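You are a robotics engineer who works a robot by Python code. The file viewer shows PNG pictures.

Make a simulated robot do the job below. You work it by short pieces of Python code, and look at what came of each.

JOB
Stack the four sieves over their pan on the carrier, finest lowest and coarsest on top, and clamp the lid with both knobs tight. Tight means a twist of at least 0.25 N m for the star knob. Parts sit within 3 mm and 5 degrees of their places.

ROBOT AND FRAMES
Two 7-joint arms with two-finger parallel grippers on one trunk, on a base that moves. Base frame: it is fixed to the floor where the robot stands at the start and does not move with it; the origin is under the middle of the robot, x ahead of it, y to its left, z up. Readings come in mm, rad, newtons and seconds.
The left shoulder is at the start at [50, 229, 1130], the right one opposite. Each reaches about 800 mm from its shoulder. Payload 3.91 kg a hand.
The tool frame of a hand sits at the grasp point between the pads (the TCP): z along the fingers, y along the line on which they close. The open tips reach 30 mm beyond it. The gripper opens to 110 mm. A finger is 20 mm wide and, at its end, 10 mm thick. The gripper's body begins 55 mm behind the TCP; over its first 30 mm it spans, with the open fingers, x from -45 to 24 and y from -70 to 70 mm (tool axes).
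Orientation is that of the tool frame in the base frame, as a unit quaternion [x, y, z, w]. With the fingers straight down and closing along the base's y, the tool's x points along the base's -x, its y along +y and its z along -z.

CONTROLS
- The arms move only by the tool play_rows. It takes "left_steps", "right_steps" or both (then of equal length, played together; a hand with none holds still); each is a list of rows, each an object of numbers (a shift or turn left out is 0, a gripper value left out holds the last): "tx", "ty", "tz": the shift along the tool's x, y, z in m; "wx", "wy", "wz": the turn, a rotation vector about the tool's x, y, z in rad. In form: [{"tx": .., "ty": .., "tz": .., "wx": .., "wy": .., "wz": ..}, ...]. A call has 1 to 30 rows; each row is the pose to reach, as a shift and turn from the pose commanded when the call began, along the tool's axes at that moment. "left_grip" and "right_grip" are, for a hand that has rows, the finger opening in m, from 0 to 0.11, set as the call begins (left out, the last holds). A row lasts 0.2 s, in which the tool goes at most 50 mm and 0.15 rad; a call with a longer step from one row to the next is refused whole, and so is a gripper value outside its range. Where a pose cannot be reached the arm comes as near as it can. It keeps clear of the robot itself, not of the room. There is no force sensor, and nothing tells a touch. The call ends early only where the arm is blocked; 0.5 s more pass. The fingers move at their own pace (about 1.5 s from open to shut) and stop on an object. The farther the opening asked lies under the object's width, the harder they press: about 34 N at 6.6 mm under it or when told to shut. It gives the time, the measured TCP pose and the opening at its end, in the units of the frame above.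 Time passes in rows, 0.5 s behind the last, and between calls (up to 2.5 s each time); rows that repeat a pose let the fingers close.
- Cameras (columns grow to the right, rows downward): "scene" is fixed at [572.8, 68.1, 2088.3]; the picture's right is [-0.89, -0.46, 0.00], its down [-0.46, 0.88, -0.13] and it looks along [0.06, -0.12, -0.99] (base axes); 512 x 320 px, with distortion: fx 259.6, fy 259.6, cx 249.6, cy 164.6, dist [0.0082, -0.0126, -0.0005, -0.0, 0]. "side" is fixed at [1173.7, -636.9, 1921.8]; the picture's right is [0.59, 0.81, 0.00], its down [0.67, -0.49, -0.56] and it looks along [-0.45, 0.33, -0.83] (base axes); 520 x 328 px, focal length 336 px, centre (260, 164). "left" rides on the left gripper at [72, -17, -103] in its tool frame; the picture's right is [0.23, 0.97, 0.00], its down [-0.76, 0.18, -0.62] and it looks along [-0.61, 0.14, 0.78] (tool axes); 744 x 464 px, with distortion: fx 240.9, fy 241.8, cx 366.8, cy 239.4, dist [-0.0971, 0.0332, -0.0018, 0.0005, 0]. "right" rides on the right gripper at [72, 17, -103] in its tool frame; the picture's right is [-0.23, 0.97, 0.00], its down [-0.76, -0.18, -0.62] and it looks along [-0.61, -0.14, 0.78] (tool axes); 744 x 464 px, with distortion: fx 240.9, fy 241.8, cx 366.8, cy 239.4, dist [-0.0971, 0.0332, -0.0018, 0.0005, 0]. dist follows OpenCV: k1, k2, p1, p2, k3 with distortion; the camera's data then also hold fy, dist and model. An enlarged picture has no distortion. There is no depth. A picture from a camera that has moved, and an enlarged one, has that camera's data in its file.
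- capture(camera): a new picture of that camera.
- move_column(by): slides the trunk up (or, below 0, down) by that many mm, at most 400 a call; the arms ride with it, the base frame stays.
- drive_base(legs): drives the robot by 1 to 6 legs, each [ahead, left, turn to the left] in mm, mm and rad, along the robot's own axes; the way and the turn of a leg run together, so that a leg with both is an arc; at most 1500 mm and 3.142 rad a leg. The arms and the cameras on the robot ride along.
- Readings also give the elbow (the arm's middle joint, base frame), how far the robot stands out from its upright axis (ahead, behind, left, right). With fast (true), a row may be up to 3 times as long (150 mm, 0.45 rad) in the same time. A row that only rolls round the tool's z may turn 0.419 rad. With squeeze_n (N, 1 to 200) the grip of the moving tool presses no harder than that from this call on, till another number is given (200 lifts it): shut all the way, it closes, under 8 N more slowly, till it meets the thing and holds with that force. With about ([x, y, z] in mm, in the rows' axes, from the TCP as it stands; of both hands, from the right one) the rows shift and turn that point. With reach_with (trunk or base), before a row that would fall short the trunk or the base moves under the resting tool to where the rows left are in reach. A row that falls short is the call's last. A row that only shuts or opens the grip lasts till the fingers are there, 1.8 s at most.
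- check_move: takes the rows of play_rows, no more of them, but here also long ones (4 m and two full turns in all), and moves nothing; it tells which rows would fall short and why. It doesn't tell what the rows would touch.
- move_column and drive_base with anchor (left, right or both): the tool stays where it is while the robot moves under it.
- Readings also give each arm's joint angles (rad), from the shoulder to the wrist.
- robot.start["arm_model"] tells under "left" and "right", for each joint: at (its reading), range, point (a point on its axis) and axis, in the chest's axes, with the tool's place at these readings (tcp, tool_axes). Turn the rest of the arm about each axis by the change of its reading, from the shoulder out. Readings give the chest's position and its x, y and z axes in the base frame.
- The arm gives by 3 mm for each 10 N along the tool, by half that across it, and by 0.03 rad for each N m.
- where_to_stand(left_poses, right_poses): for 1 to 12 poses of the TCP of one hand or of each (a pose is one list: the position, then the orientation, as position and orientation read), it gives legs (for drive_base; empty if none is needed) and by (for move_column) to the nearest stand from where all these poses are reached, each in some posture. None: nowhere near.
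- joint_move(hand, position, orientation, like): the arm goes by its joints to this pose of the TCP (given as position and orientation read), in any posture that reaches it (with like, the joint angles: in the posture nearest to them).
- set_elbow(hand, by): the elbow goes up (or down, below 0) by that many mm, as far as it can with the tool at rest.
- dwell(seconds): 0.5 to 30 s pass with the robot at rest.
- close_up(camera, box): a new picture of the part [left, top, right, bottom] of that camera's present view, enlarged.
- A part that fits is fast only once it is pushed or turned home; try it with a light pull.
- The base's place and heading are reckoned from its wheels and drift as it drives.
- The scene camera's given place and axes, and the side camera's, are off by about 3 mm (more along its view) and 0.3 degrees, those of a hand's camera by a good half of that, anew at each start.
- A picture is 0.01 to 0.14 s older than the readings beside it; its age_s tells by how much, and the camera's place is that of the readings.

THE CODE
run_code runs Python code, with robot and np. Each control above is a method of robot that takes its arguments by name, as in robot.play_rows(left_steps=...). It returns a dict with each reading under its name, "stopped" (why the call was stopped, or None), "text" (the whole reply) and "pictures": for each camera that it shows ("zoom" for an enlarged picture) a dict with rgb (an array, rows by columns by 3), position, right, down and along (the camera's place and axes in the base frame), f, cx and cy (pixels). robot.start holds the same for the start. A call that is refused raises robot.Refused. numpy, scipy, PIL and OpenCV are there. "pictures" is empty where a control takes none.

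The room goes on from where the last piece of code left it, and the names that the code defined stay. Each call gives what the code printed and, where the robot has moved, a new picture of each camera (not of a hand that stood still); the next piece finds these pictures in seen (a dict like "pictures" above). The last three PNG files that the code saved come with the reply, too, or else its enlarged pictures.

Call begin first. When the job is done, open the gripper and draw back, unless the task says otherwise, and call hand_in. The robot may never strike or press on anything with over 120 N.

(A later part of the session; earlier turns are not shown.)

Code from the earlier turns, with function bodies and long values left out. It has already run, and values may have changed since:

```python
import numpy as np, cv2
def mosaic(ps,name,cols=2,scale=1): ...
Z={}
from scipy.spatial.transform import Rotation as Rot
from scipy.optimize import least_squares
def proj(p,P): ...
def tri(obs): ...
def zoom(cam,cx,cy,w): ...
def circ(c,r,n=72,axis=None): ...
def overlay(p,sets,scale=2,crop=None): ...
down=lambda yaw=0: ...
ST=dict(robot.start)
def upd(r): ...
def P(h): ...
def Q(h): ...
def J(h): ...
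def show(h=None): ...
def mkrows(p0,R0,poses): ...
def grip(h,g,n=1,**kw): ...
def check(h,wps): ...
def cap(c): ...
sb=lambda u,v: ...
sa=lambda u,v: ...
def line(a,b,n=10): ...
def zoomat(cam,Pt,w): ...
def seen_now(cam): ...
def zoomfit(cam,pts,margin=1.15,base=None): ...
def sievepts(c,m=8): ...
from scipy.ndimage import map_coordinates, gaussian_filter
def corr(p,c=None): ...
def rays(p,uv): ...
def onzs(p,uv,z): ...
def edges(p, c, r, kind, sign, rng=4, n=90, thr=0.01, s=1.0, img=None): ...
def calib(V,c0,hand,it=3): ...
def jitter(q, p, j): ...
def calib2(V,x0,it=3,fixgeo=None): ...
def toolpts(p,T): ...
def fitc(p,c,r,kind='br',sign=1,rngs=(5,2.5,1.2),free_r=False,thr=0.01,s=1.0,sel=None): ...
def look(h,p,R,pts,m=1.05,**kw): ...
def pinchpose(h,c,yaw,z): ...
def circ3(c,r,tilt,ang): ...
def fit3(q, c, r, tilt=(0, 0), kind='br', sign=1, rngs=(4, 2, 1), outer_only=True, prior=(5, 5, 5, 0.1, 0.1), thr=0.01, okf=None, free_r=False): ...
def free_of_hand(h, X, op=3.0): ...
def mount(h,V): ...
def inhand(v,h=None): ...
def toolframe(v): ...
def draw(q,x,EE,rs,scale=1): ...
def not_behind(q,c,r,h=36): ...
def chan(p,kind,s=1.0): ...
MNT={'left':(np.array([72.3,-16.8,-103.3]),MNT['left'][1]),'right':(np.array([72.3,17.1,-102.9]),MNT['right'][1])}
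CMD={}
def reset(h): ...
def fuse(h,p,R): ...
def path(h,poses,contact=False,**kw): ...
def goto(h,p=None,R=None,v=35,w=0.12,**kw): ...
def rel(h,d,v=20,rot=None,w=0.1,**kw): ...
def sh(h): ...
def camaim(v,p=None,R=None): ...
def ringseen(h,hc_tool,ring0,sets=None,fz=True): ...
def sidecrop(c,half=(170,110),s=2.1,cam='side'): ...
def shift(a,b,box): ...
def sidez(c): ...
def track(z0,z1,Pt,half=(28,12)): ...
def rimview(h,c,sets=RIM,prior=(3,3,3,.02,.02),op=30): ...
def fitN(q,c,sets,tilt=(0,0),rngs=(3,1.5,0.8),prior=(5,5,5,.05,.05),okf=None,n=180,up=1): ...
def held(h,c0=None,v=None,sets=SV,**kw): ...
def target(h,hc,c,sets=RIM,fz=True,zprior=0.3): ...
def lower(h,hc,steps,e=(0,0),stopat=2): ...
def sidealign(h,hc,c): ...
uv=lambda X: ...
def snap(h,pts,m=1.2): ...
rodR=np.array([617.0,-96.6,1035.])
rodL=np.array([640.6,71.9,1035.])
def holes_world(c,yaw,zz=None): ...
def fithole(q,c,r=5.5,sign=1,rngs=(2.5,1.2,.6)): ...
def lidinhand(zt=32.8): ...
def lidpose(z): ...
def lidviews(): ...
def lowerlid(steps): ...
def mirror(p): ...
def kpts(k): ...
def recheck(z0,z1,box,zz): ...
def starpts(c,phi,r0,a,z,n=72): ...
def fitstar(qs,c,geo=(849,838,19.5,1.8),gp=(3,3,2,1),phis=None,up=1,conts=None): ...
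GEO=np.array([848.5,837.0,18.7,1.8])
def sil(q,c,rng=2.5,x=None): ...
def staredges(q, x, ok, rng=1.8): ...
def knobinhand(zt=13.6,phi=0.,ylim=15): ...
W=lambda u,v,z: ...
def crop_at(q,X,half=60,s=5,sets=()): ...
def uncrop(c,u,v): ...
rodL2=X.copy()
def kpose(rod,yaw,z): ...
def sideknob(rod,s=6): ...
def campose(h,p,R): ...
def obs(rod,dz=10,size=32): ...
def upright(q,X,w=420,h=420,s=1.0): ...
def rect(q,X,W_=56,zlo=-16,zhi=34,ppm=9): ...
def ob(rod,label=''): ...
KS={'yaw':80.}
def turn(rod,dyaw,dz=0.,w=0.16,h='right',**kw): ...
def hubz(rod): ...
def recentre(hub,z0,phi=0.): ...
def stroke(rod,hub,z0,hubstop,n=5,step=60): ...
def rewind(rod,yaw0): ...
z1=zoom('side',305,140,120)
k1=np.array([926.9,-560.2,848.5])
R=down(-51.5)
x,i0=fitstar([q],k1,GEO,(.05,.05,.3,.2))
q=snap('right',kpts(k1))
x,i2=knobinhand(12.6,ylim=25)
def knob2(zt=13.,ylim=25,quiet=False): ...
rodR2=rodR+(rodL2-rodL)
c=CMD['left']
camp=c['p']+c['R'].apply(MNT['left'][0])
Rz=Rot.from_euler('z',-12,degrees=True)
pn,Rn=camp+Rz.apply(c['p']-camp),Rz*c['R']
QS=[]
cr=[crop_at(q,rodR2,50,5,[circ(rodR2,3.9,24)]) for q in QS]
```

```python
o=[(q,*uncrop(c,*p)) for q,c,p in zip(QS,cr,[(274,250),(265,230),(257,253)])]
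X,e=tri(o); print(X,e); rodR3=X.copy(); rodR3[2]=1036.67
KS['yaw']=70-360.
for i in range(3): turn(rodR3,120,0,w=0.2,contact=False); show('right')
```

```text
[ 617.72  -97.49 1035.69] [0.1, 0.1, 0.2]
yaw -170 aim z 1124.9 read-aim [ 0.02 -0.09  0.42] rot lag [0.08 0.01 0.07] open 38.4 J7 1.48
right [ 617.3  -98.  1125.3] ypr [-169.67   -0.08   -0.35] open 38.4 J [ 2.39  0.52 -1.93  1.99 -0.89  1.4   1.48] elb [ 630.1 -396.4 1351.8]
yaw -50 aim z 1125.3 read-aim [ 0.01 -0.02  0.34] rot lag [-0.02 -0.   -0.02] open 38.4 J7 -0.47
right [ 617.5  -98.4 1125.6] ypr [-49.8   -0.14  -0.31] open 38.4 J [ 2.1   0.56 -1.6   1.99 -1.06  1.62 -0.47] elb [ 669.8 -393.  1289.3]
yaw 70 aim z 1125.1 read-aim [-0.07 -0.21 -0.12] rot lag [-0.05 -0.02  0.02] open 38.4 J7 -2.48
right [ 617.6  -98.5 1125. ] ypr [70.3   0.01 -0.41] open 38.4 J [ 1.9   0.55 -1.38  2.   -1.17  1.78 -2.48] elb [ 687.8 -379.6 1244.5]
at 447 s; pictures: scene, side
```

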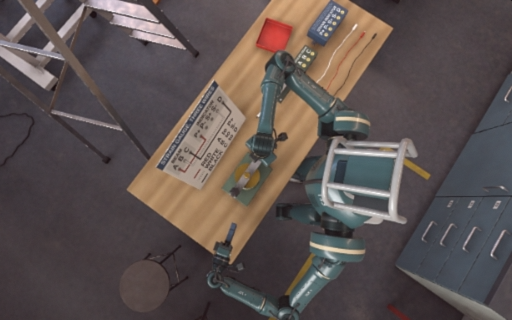

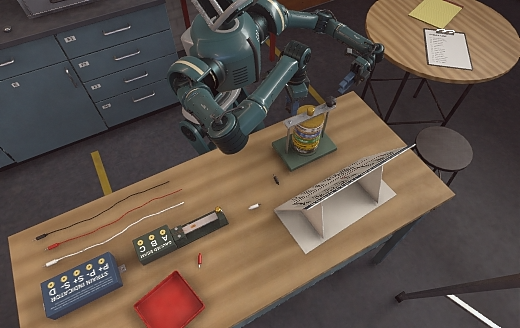

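```python
kc=np.array([0.0,0.4,38.]); KS['yaw']=85.
p,R=kpose(rodR3,85,1122); goto('right',p,R,v=10); sh('right')
q=snap('right',circ(rodR3,14)); c0=crop_at(q,rodR3-[0,0,0.6],50,4,[circ(rodR3-[0,0,0.6],3.9,24)])
p,R=kpose(rodR3,85,1095); goto('right',p,R,v=10); sh('right')
p,R=kpose(rodR3,85,1079); goto('right',p,R,v=5); sh('right')
mosaic([c0[0],ob(rodR3,'%.1f'%CMD['right']['p'][2]),sideknob(rodR3,4)],'a.png',3)
```

```text
right aim [ 617.83  -97.62 1121.39] read-aim [-0.53 -0.18 -1.09] ypr [84.85  0.    0.  ] drot [ 0.   0.  -0.2] open 38.4
right aim [ 617.85  -97.66 1094.87] read-aim [-0.95 -0.44 -0.47] ypr [85.05  0.02 -0.02] drot [-0.06 -0.06  0.17] open 38.4
right aim [ 617.92  -97.48 1078.88] read-aim [-0.82  0.18 -0.48] ypr [85.04  0.01 -0.02] drot [-0.07 -0.06  0.18] open 38.4
at 451 s; pictures: scene, right, side, a.png
```

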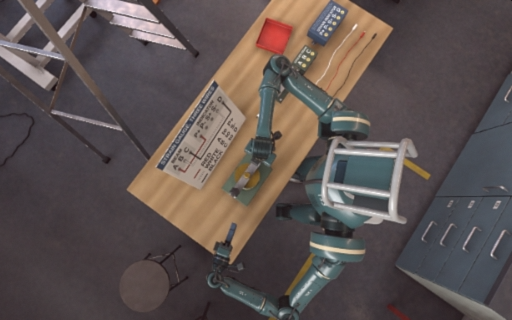

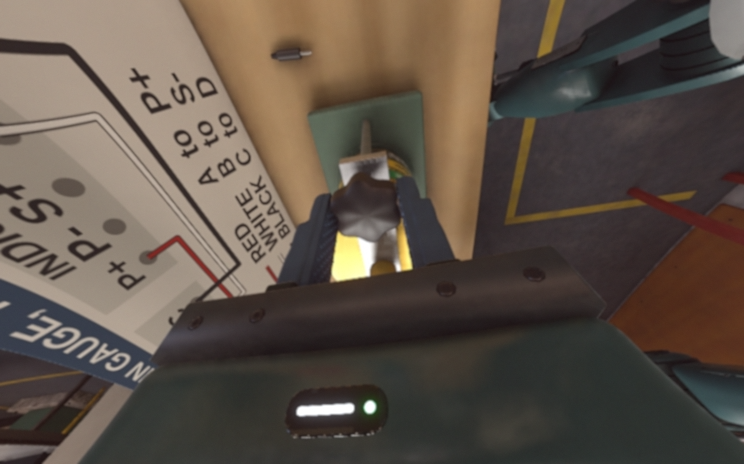

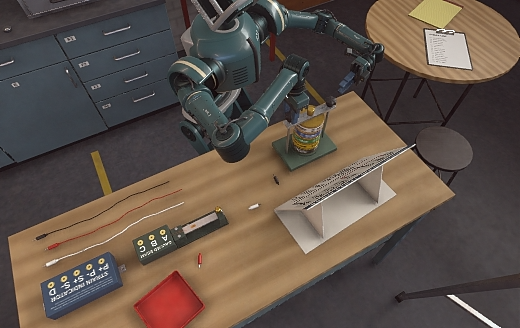

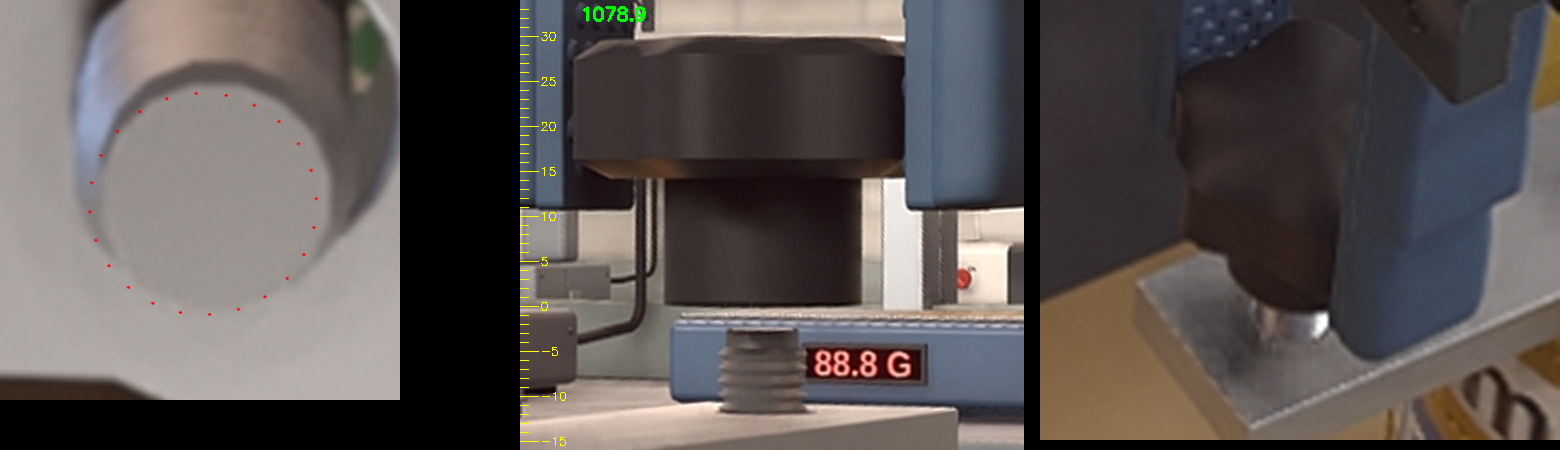

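```python
ims=[]
for dz in(2,1.5,1.5,1.3,1.3):
    rel('right',[0,0,-dz],v=2,contact=True); print('aim z %.1f'%CMD['right']['p'][2],P('right')-CMD['right']['p']); ims.append(ob(rodR3,'%.1f'%CMD['right']['p'][2]))
mosaic(ims[2:],'a.png',3)
```

```text
aim z 1076.9 [-1.12 -0.32  0.32]
aim z 1075.4 [-1.12  0.18 -0.28]
aim z 1073.9 [-0.12 -0.32  0.82]
aim z 1072.6 [-0.62 -1.02  0.52]
aim z 1071.3 [-0.62 -0.92  1.82]
at 453 s; pictures: scene, right, side, a.png
```

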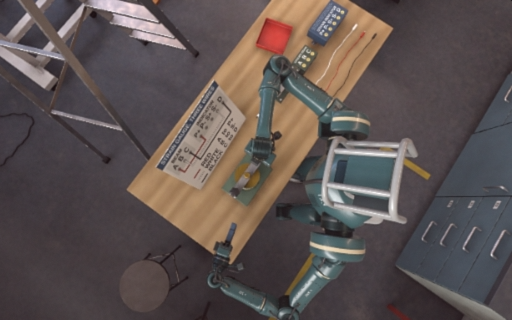

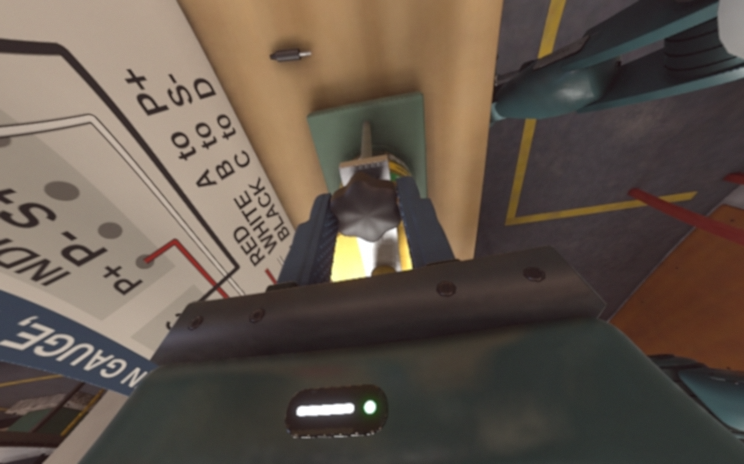

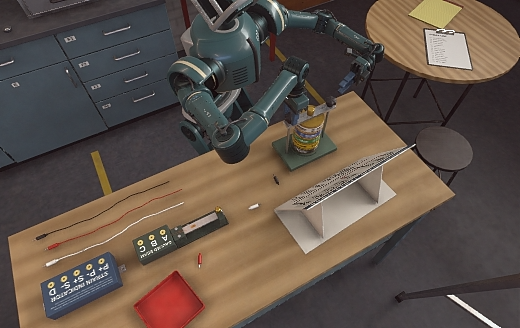

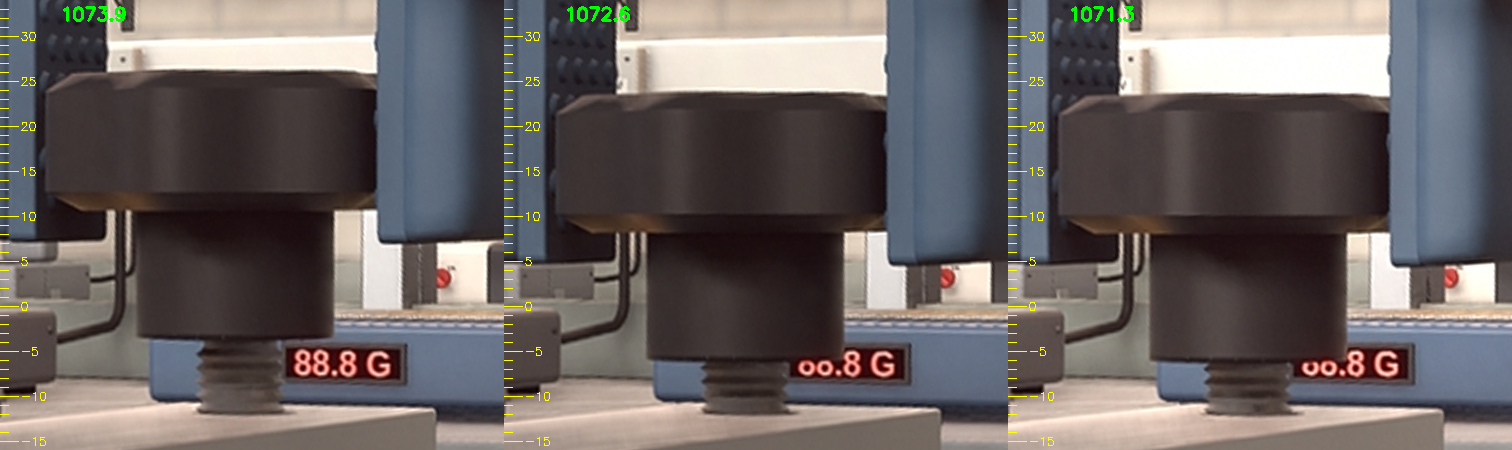

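```python
def topz(rod):
    im=rect(obs(rod,8,36),rod); g=im.astype(float).mean(-1)
    prof=gaussian_filter(g[:,215:270].mean(1),1); lo=int((34-28)*9); hi=int((34-14)*9)
    gr=-np.gradient(prof)[lo:hi]; i=np.argmax(gr); z=34-(lo+i)/9
    cv2.putText(im,'%.0f  top %.1f'%(KS['yaw'],z),(60,20),0,0.6,(0,255,0),2); print('   top z %.2f'%z); return z,im
def recentre2(zt=11.5):
    for it in range(3):
        y,_=knob2(zt); R=CMD['right']['R']; e=np.array([y[0]-0.3,y[1]-0.4,y[3]-zt]); ph=(np.degrees(y[2])+30)%60-30
        if it and np.all(abs(e)<[0.6,0.6,1.2]) and abs(ph)<1: break
        KS['yaw']-=ph; goto('right',CMD['right']['p']+R.apply(e)*(1 if it==0 else 0.7),down(KS['yaw']),v=3,contact=True)
def gripknob():
    global kc
    o=grip('right',0); y,_=knob2(11.5,15); kc=np.array([y[0]-0.4,y[1]-0.1,38.]); print('grip',o,'axis in hand',kc[:2])
IM=[topz(rodR3)[1]]
for i in range(5): turn(rodR3,-60,-0.25)
IM.append(topz(rodR3)[1])
rel('right',[0,0,1.2],v=2,contact=True); rewind(rodR3,85); IM.append(topz(rodR3)[1])
mosaic(IM,'a.png',3)
```

```text
top z 23.67
yaw 25 aim z 1071.0 read-aim [-0.71 -0.39  1.87] rot lag [-0.14  0.19 -0.08] open 38.4 J7 -1.69
yaw -35 aim z 1070.8 read-aim [0.48 0.78 1.02] rot lag [0.04 0.09 0.05] open 38.4 J7 -0.67
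yaw -95 aim z 1070.5 read-aim [0.96 0.63 0.97] rot lag [ 0.14 -0.18 -0.31] open 38.4 J7 0.35
yaw -155 aim z 1070.3 read-aim [ 0.14 -1.79  0.22] rot lag [-0.08 -0.24 -0.22] open 38.4 J7 1.34
yaw -215 aim z 1070.0 read-aim [-0.25 -2.17  0.17] rot lag [-0.    0.02 -0.06] open 38.4 J7 2.31
   top z 22.44
yaw 85 aim z 1071.0 read-aim [-0.66 -0.31 -0.14] rot lag [0.01 0.08 0.  ] open 58.3 J7 -2.72
   top z 22.33
at 467 s; pictures: scene, right, side, a.png
```

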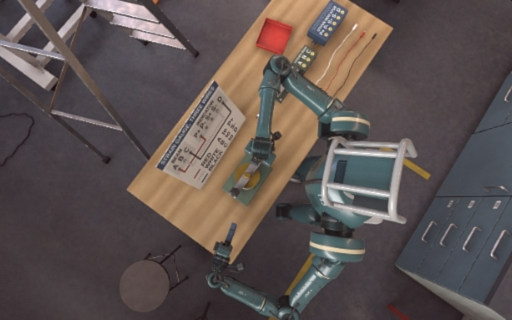

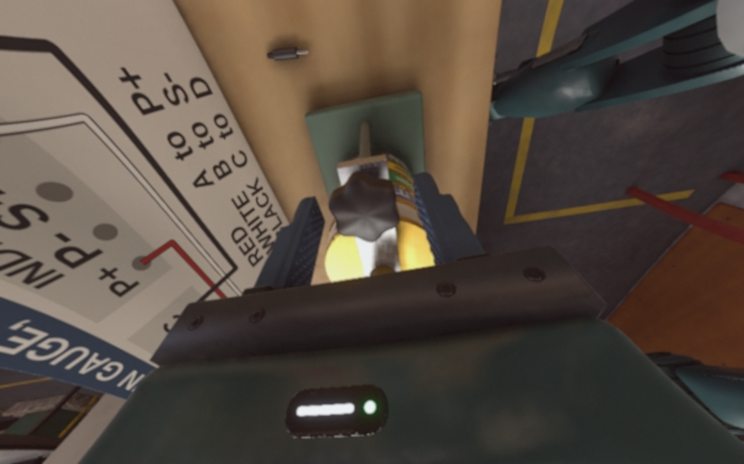

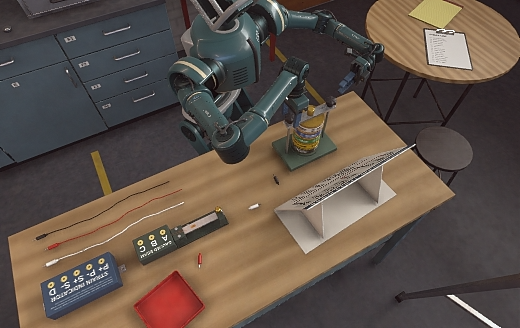

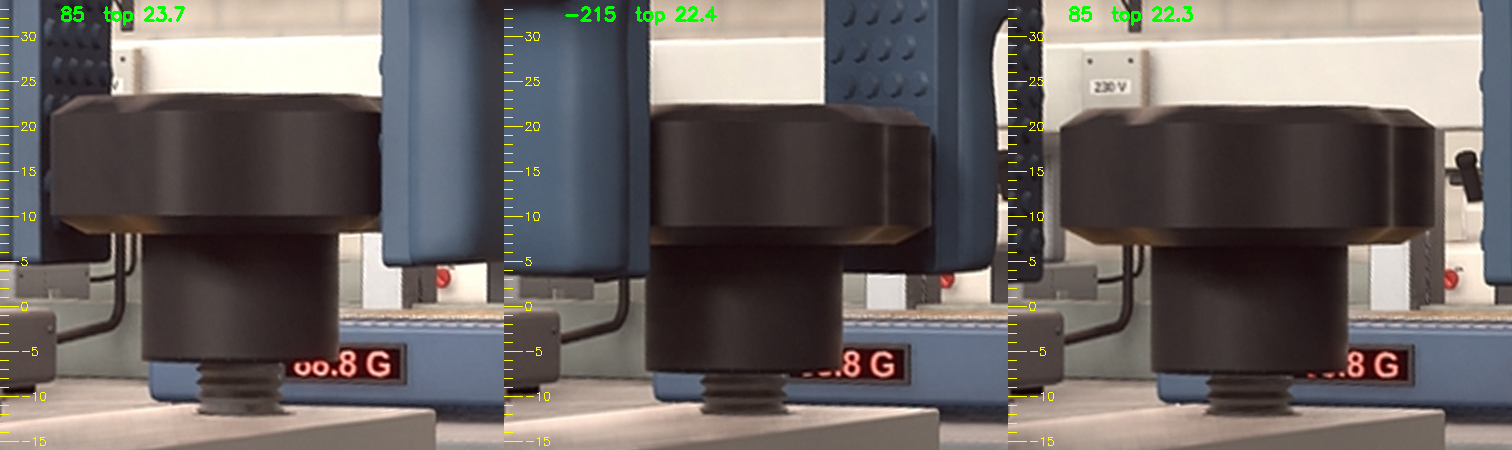

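```python
IM=[]
for s in range(3):
    recentre2(); gripknob(); stop=False
    for i in range(5):
        if turn(rodR3,-60,-0.25)>0.7: stop=True; break
    if stop: print('resistance'); break
    rewind(rodR3,85); IM.append(topz(rodR3)[1])
mosaic(IM,'a.png',3)
```

```text
knob in hand x 1.38 y -0.18 ztop 10.35 phi 0.54 res 0.068 n 138
knob in hand x -0.26 y 0.95 ztop 11.57 phi -0.10 res 0.074 n 141
knob in hand x -0.51 y 0.40 ztop 11.90 phi -0.03 res 0.044 n 75
grip 38.1 axis in hand [-0.91  0.3 ]
yaw 24 aim z 1071.9 read-aim [ 0.27  0.93 -0.34] rot lag [-0.09 -0.14  0.14] open 38.1 J7 -1.68
yaw -36 aim z 1071.7 read-aim [-1.02 -0.11 -0.19] rot lag [-0.11  0.03 -0.1 ] open 38.1 J7 -0.65
yaw -96 aim z 1071.4 read-aim [0.07 0.35 0.96] rot lag [ 0.    0.   -0.21] open 38.1 J7 0.35
yaw -156 aim z 1071.2 read-aim [0.46 0.53 0.21] rot lag [ 0.11  0.02 -0.22] open 38.1 J7 1.35
yaw -216 aim z 1070.9 read-aim [ 1.45  0.07 -0.14] rot lag [ 0.03  0.11 -0.21] open 38.1 J7 2.33
yaw 84 aim z 1070.9 read-aim [ 0.52 -0.11 -0.02] rot lag [ 0.03 -0.   -0.03] open 58.0 J7 -2.71
   top z 21.22
knob in hand x 0.36 y 1.77 ztop 12.08 phi 0.12 res 0.079 n 138
knob in hand x 0.26 y -0.09 ztop 11.88 phi -0.05 res 0.070 n 140
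knob in hand x 0.44 y 0.43 ztop 12.09 phi 0.02 res 0.048 n 78
grip 38.6 axis in hand [0.04 0.33]
yaw 24 aim z 1070.1 read-aim [-0.65  0.01  0.61] rot lag [-0.22 -0.05  0.03] open 38.6 J7 -1.68
yaw -36 aim z 1069.8 read-aim [1.18 1.51 1.16] rot lag [-0.11  0.04 -0.23] open 38.6 J7 -0.65
yaw -96 aim z 1069.6 read-aim [1.75 1.32 1.11] rot lag [0.09 0.24 0.14] open 38.6 J7 0.35
yaw -156 aim z 1069.3 read-aim [ 0.09  0.64 -0.54] rot lag [ 0.14 -0.09 -0.1 ] open 38.6 J7 1.36
yaw -216 aim z 1069.1 read-aim [-0.24  0.33 -0.59] rot lag [ 0.15 -0.29 -0.34] open 38.6 J7 2.33
yaw 84 aim z 1069.3 read-aim [-0.12  0.69  0.12] rot lag [-0.   -0.03  0.05] open 57.5 J7 -2.70
   top z 20.00
knob in hand x 0.92 y 0.23 ztop 11.70 phi 0.54 res 0.070 n 139
knob in hand x 0.04 y 0.38 ztop 11.84 phi -0.22 res 0.070 n 140
knob in hand x -0.33 y 0.34 ztop 12.17 phi -0.42 res 0.038 n 76
grip 38.1 axis in hand [-0.73  0.24]
yaw 24 aim z 1068.8 read-aim [ 0.6  -0.51 -0.33] rot lag [ 0.05 -0.22 -0.26] open 38.1 J7 -1.65
yaw -36 aim z 1068.6 read-aim [-0.34 -0.27  0.52] rot lag [-0.04 -0.11 -0.06] open 38.1 J7 -0.64
yaw -96 aim z 1068.3 read-aim [-0.01  1.32  0.67] rot lag [-0.16  0.01 -0.54] open 38.1 J7 0.37
yaw -156 aim z 1068.1 read-aim [ 0.56 -0.05 -0.38] rot lag [-0.02  0.11 -0.38] open 38.1 J7 1.37
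yaw -216 aim z 1067.8 read-aim [ 0.3  -0.99  0.37] rot lag [ 0.04  0.11 -0.06] open 38.1 J7 2.34
yaw 84 aim z 1067.5 read-aim [-0.39 -0.18 -0.2 ] rot lag [ 0.02  0.05 -0.03] open 58.2 J7 -2.69
   top z 18.56
at 512 s; pictures: scene, side, a.png
```

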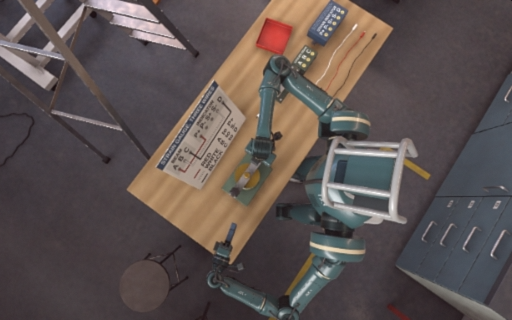

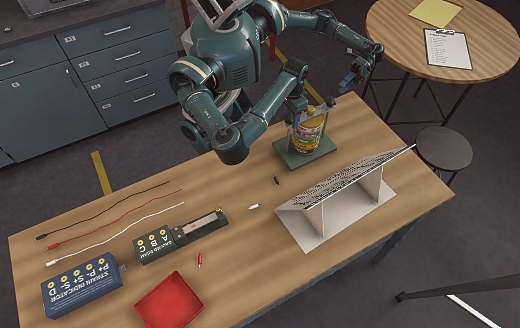

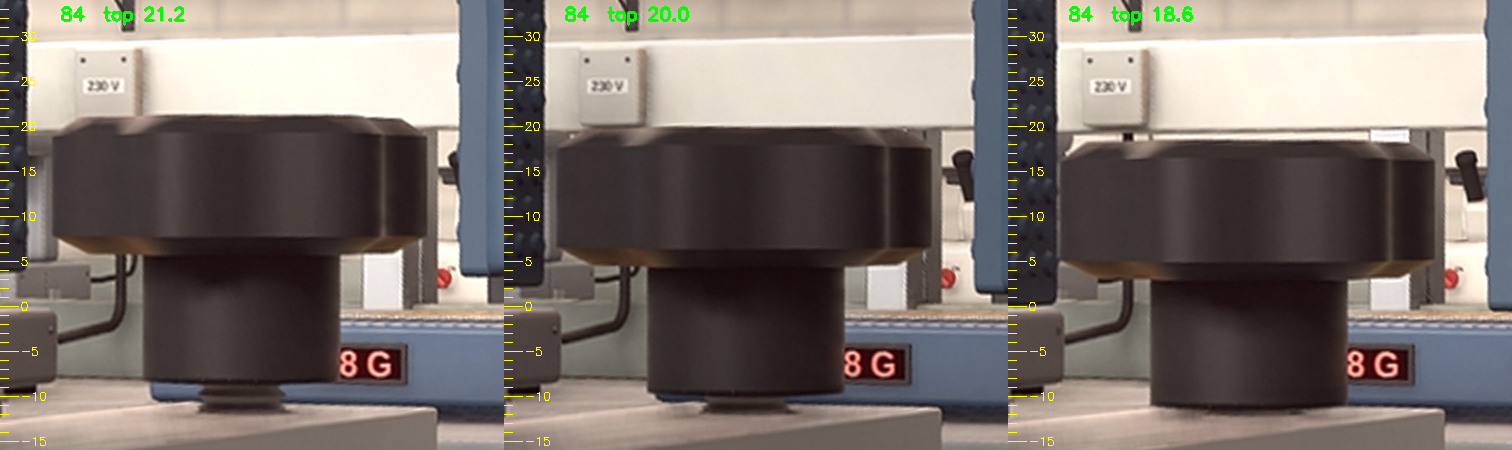

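```python
import io,contextlib
def creep(rod,maxdeg,thr,step=2.,dz=True,every=10):
    log=[]; tot=0
    while tot<maxdeg-1e-6:
        with contextlib.redirect_stdout(io.StringIO()) as f: lag=turn(rod,-step,-1.5*step/360 if dz else 0)
        if 'STOPPED' in f.getvalue(): print(f.getvalue()); break
        tot+=step; log.append((tot,round(float(lag),2),ST['right_opening']))
        if lag>thr or ST['right_opening']>log[0][2]+1.2: break
    print('turned',tot,'lags',[l[1] for l in log],'open',log[0][2],log[-1][2],'read-aim',P('right')-CMD['right']['p']); return tot,log
recentre2(); gripknob()
turn(rodR3,-60,-0.25)
tot,log=creep(rodR3,240,0.6)
knob2(11.5,15)
mosaic([topz(rodR3)[1],hubz(rodL2)[1]],'a.png',3)
```

```text
knob in hand x -0.63 y -0.38 ztop 11.16 phi -0.17 res 0.076 n 137
knob in hand x 0.16 y 0.88 ztop 11.28 phi 0.55 res 0.074 n 138
knob in hand x 0.17 y 0.41 ztop 11.53 phi 0.35 res 0.045 n 76
grip 38.2 axis in hand [-0.23  0.31]
yaw 24 aim z 1067.6 read-aim [-0.8  -0.3  -0.79] rot lag [-0.22 -0.05  0.04] open 38.2 J7 -1.67
turned 240.0 lags [-0.19, -0.05, -0.03, -0.23, 0.03, -0.15, -0.1, 0.29, -0.24, -0.08, -0.26, 0.03, -0.04, 0.01, -0.05, -0.12, 0.16, 0.21, 0.13, 0.15, 0.19, 0.22, 0.35, 0.37, 0.15, 0.15, 0.23, -0.02, 0.06, 0.03, 0.21, 0.15, -0.07, 0.08, -0.03, 0.12, 0.12, 0.07, 0.13, -0.02, 0.13, -0.07, 0.02, -0.14, 0.01, 0.04, 0.14, 0.0, 0.13, 0.25, 0.04, -0.16, 0.14, 0.03, -0.0, -0.03, 0.03, -0.08, -0.11, 0.03, 0.16, 0.05, 0.17, 0.22, 0.18, 0.05, 0.24, 0.11, 0.1, 0.04, 0.19, 0.13, 0.08, 0.08, 0.28, 0.23, 0.34, 0.29, 0.33, 0.44, 0.22, 0.16, 0.2, 0.14, 0.21, 0.18, 0.29, 0.38, 0.15, 0.15, 0.29, 0.42, 0.22, 0.24, 0.16, 0.31, 0.24, 0.4, 0.21, 0.15, 0.2, 0.37, 0.19, 0.01, 0.18, 0.12, 0.38, 0.32, 0.36, 0.28, 0.31, 0.44, 0.6, 0.37, 0.37, 0.37, 0.48, 0.23, 0.31,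 0.28] open 38.2 38.2 read-aim [ 1.55 -0.29 -1.49]
knob in hand x 0.36 y 0.43 ztop 11.27 phi -0.68 res 0.046 n 78
   top z 17.33
   hub z -10.89
at 568 s; pictures: scene, right, side, a.png
```

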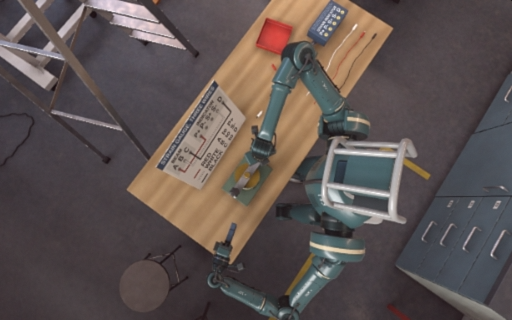

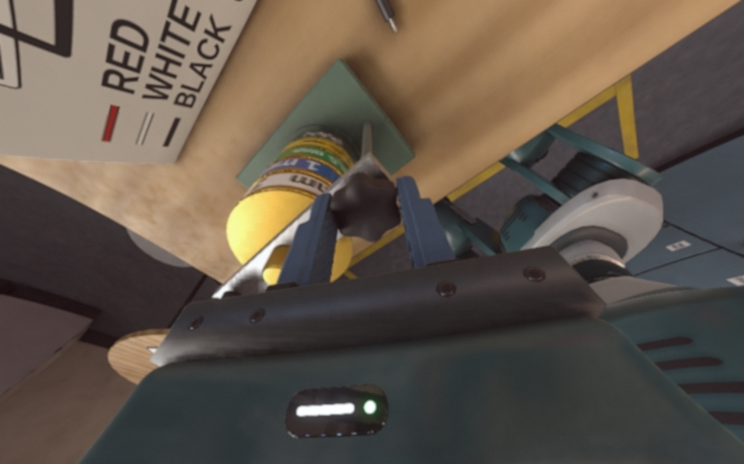

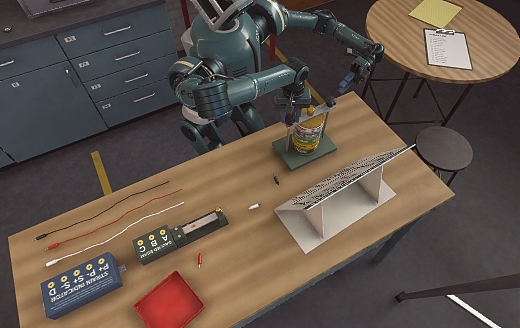

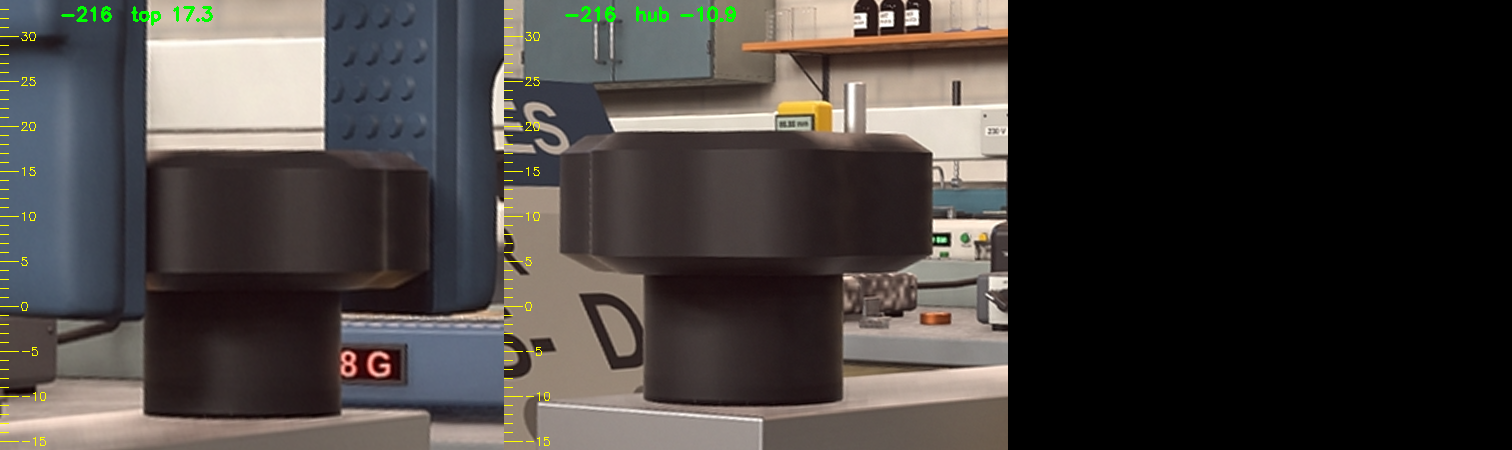

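```python
def barview():
    return [ob(rodR3,'R'),ob(rodL2,'L')]
ims=barview()
turn(rodR3,70,0.3); knob2(11.5,15)
grip('right',58); ims+=barview()
mosaic(ims,'a.png',2)
KR=dict(yaw=KS['yaw'],p=CMD['right']['p'].copy()); print(KR)
```

```text
yaw -146 aim z 1066.9 read-aim [ 1.9   0.04 -1.49] rot lag [ 0.29 -0.15  0.32] open 38.2 J7 1.20
knob in hand x 0.25 y 0.38 ztop 11.47 phi -0.62 res 0.043 n 84
{'yaw': np.float64(-146.02596467978694), 'p': array([ 616.9 ,  -97.44, 1066.89])}
at 571 s; pictures: scene, right, side, a.png
```

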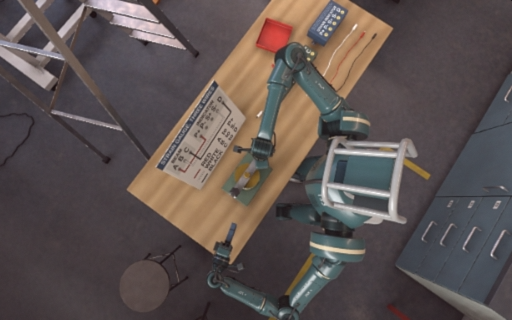

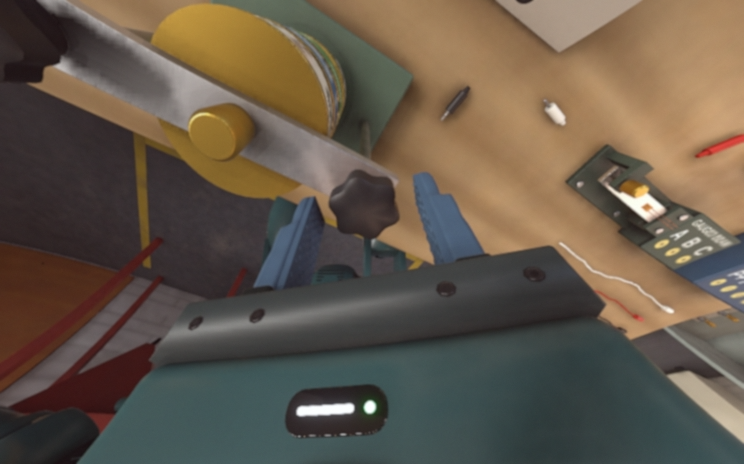

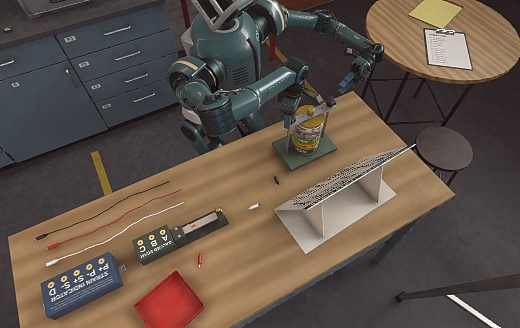

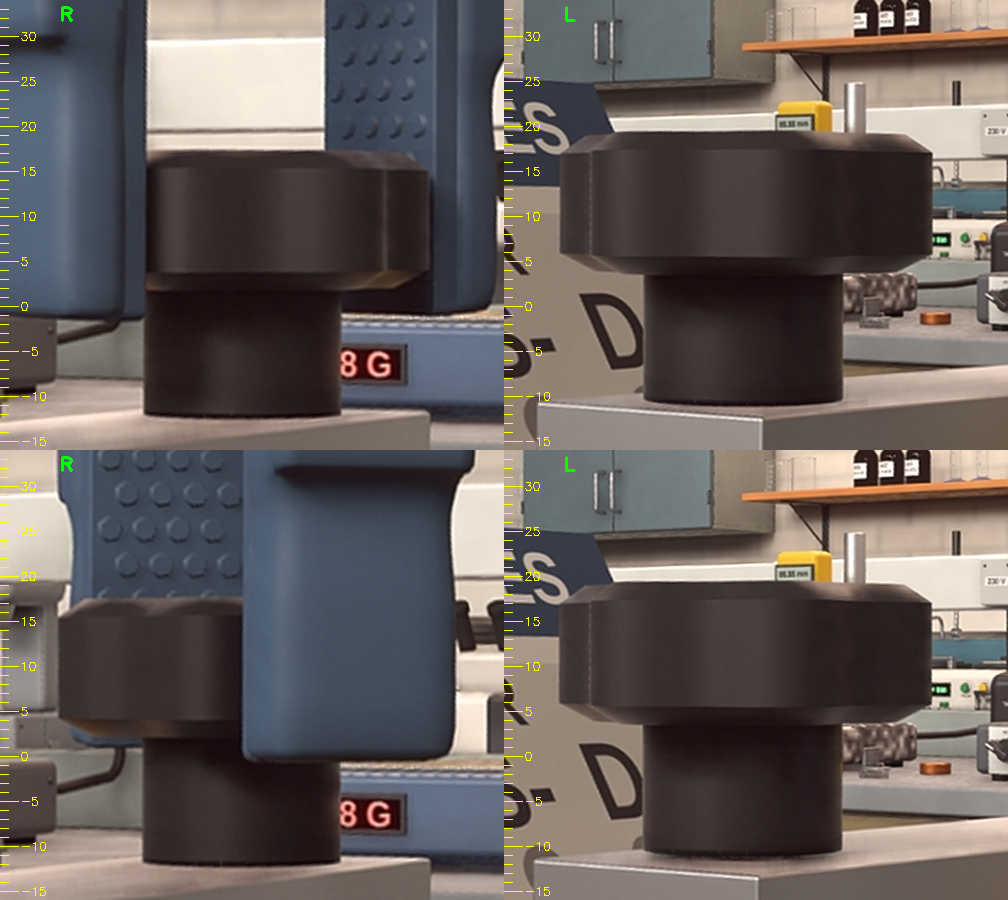

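```python
rel('right',[0,0,50],v=12); turn(rodR3,120,0,w=0.25,contact=False); turn(rodR3,60,0,w=0.25,contact=False)
KS['yaw']=79.; goto('right',np.r_[rodL2[:2],1118],down(79),v=25); sh('right'); show('right')
goto('right',np.r_[rodL2[:2]+[0.2,0],1085],down(79),v=10); goto('right',np.r_[rodL2[:2]+[0.2,0],1068.5],down(79),v=5); sh('right')
recentre2(); gripknob()
def barz():
    # heights of the bar's near corners in the rectified views (mm)
    out=[]
    for rod,cols in((rodR3,(385,420)),(rodL2,(215,250))):
        im=rect(obs(rod,8,36),rod); out.append(im)
    return out
ims=[ob(rodL2,'0')]
for i in range(3):
    turn(rodL2,-50,-0.21); ims.append(ob(rodL2,str(-50*(i+1))))
mosaic([i[270:] for i in ims],'a.png',2,1.5)
```

```text
yaw -26 aim z 1118.3 read-aim [-0.64  0.04  0.41] rot lag [-0.04 -0.12  0.03] open 58.1 J7 -0.82
yaw 34 aim z 1117.7 read-aim [ 0.22 -0.78 -0.85] rot lag [ 0.08  0.02 -0.01] open 58.1 J7 -1.85
right aim [ 642.43   70.26 1117.71] read-aim [ 1.57 -0.56 -0.31] ypr [78.98  0.05  0.11] drot [-0.03  0.13 -0.02] open 58.1
right [ 644.    69.7 1117.4] ypr [78.97  0.1   0.23] open 58.1 J [ 1.83  0.03 -1.4   1.33 -1.35  1.8  -2.79] elb [ 671.2 -221.  1237.9]
right aim [ 641.34   70.5  1068.58] read-aim [ 0.56 -0.8   0.22] ypr [78.95 -0.06  0.03] drot [ 0.19  0.04 -0.15] open 58.1
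knob in hand x 0.77 y 0.65 ztop 12.84 phi -0.38 res 0.055 n 136
knob in hand x 0.83 y 0.62 ztop 11.59 phi 0.14 res 0.050 n 136
knob in hand x 0.58 y 0.38 ztop 11.84 phi 0.08 res 0.036 n 72
grip 38.5 axis in hand [0.18 0.28]
yaw 29 aim z 1067.0 read-aim [-0.99  1.19  1.47] rot lag [ 0.33  0.09 -0.06] open 38.5 J7 -1.90
yaw -21 aim z 1066.8 read-aim [-0.87  1.56  1.48] rot lag [ 0.34 -0.06 -0.36] open 38.5 J7 -1.03
yaw -71 aim z 1066.6 read-aim [-0.49  0.69  0.49] rot lag [ 0.05 -0.32 -0.  ] open 38.5 J7 -0.18
at 587 s; pictures: scene, right, side, a.png
```

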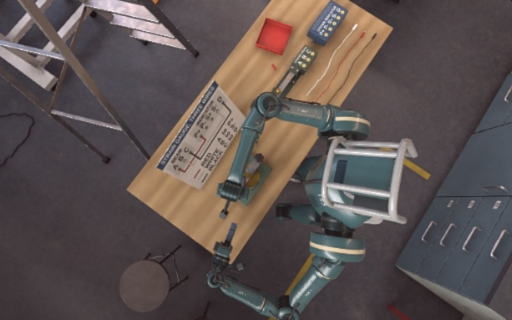

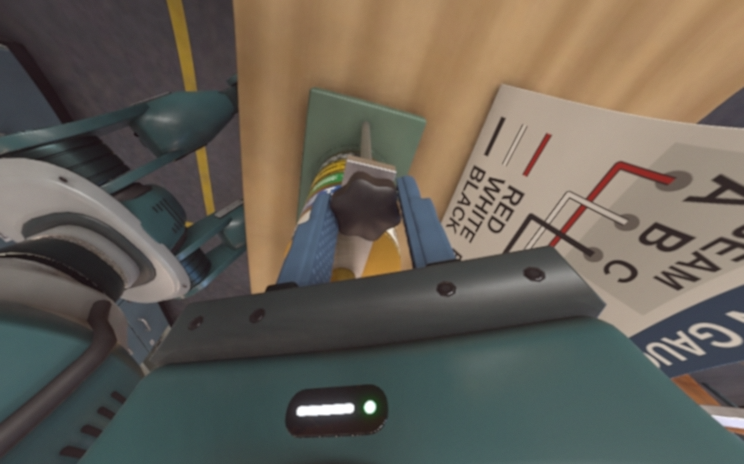

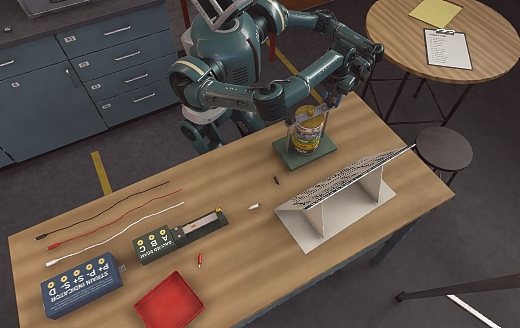

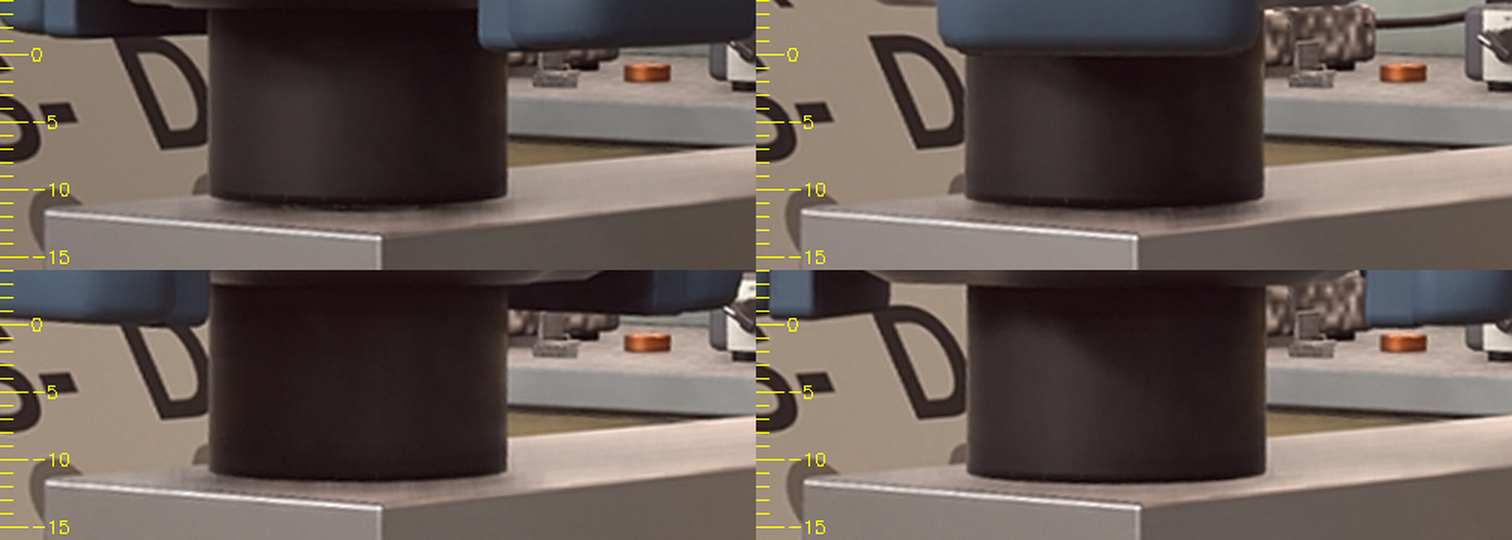

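```python
ims=[]
tot,log=creep(rodL2,150,0.6)
knob2(11.5,15)
ims=[ob(rodL2,'L'),ob(rodR3,'R')]
mosaic([i[270:] for i in ims],'a.png',2,1.5); print(KS,J('right'))
```

```text
turned 132.0 lags [0.02, -0.02, -0.15, 0.06, 0.11, -0.0, -0.03, -0.22, 0.08, -0.03, -0.3, -0.16, 0.13, 0.11, -0.09, 0.12, -0.08, 0.2, 0.07, -0.32, 0.03, -0.03, -0.04, -0.04, 0.21, 0.1, 0.16, 0.11, -0.05, -0.1, -0.1, 0.26, 0.05, 0.2, 0.13, 0.07, 0.15, 0.23, 0.19, 0.27, 0.27, 0.38, 0.27, -0.06, 0.2, 0.11, 0.13, 0.4, 0.21, 0.26, 0.19, 0.58, 0.4, 0.45, 0.27, 0.44, 0.38, 0.43, 0.47, 0.41, 0.56, 0.25, 0.52, 0.32, 0.34, 0.72] open 38.5 38.5 read-aim [-0.44  0.    0.54]
knob in hand x 0.79 y 0.48 ztop 11.57 phi -0.16 res 0.064 n 76
{'yaw': np.float64(-202.61851102596788)} [ 2.06  0.02 -1.85  1.41 -1.04  1.41  2.04]
at 615 s; pictures: scene, right, side, a.png
```

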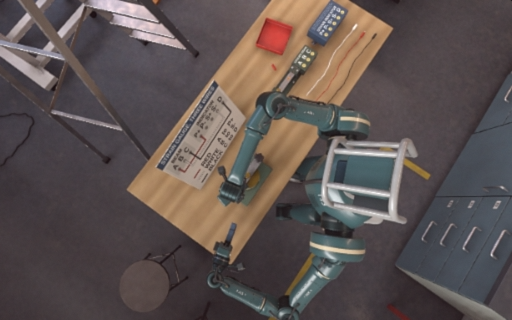

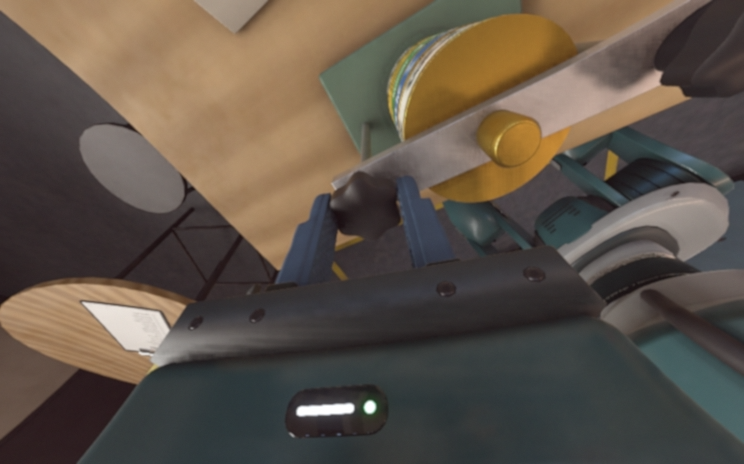

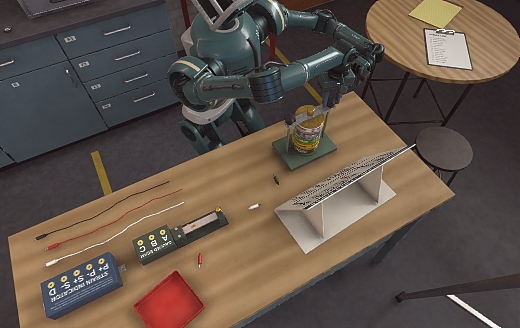

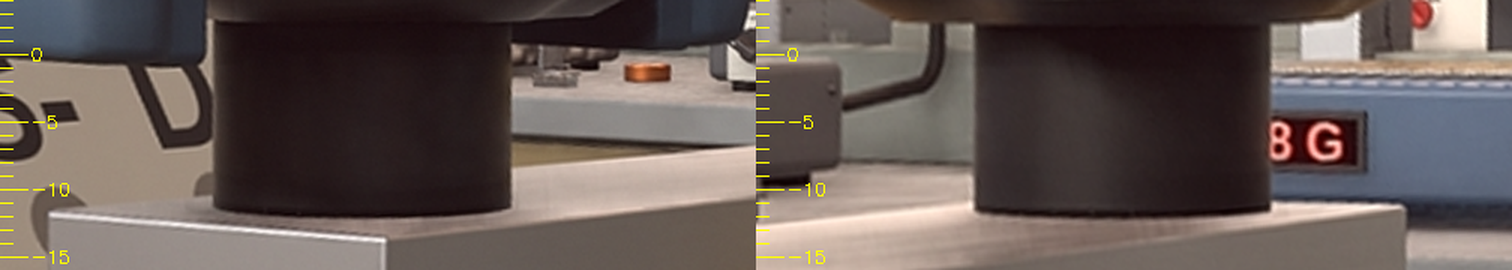

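```python
def baryaw(rod,show_=False):
    other=rodR3 if rod is rodL2 else rodL2
    d=(other-rod); d[2]=0; d/=np.linalg.norm(d); n=np.array([-d[1],d[0],0]); zb=1027.3
    base=np.r_[rod[:2],zb]; tp,tR=CMD['right']['p'],CMD['right']['R']
    full=cap('right'); full['hand']='right'; qf=camaim(full); res=[]; ims=[]
    S=np.arange(24,150,2.)
    pts=np.array([base+s*d+k*16*n for s in S for k in(-1,1)])
    ok=np.array([free_of_hand('right',tR.inv().apply(X-tp),40) and free_of_hand('right',tR.inv().apply(X-tp),58) for X in pts]); uvp=proj(qf,pts); ok&=(uvp[:,0]>10)&(uvp[:,0]<734)&(uvp[:,1]>10)&(uvp[:,1]<454)
    q=camaim(zoomfit('right',pts[ok],1.1,base=qf)); I=chan(q,'log',1.0); I2=chan(q,'rb',1.0); im=q['rgb'].copy()
    for k in(-1,1):
        A=[]
        for s in np.arange(24,150,1.):
            X=base+s*d+k*16*n
            if not(free_of_hand('right',tR.inv().apply(X-tp),40) and free_of_hand('right',tR.inv().apply(X-tp),58)): continue
            t=np.linspace(-2.5,2.5,101); uvp=proj(q,X+t[:,None]*n)
            if uvp.min()<1 or uvp[:,0].max()>I.shape[1]-2 or uvp[:,1].max()>I.shape[0]-2: continue
            g=sum(abs(np.gradient(gaussian_filter(map_coordinates(Ii,[uvp[:,1],uvp[:,0]],order=1),2))) for Ii in(I,I2)); i=np.argmax(g)
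            if 1<i<99: A.append((s,t[i])); im[int(uvp[i,1]),int(uvp[i,0])]=(255,0,0)
        A=np.array(A)
        if len(A)>25:
            so=min((least_squares(lambda c:A[:,1]-c[0]-c[1]*(A[:,0]-80),[t0,0],loss='cauchy',f_scale=0.08) for t0 in(-1,0,1,np.median(A[:,1]))),key=lambda s:s.cost)
            res.append((round(float(-np.degrees(so.x[1])),2),int((abs(so.fun)<0.15).sum()),len(A)))
    print('hand yaw minus aim, by bar edges',res); return res,im
_,i0=baryaw(rodL2); print(np.degrees((Q('right')*CMD['right']['R'].inv()).as_rotvec()),J('right')[6],ST['right_joint angles'])
grip('right',58); upd(robot.dwell(seconds=0.5))
_,i1=baryaw(rodL2); print(np.degrees((Q('right')*CMD['right']['R'].inv()).as_rotvec()),J('right')[6],ST['right_joint angles'])
knob2(11.5)
mosaic([i0,i1],'a.png')
```

```text
hand yaw minus aim, by bar edges [(0.31, 75, 103), (0.51, 85, 126)]
[-0.25 -0.07  0.72] 2.04 [2.061, 0.019, -1.855, 1.414, -1.038, 1.412, 2.04]
hand yaw minus aim, by bar edges [(-0.27, 76, 103), (-0.07, 112, 126)]
[-0.36 -0.04  0.02] 2.051 [2.063, 0.021, -1.857, 1.417, -1.037, 1.41, 2.051]
knob in hand x 1.47 y -0.30 ztop 11.62 phi -0.36 res 0.051 n 140
at 616 s; pictures: scene, right, side, a.png
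```

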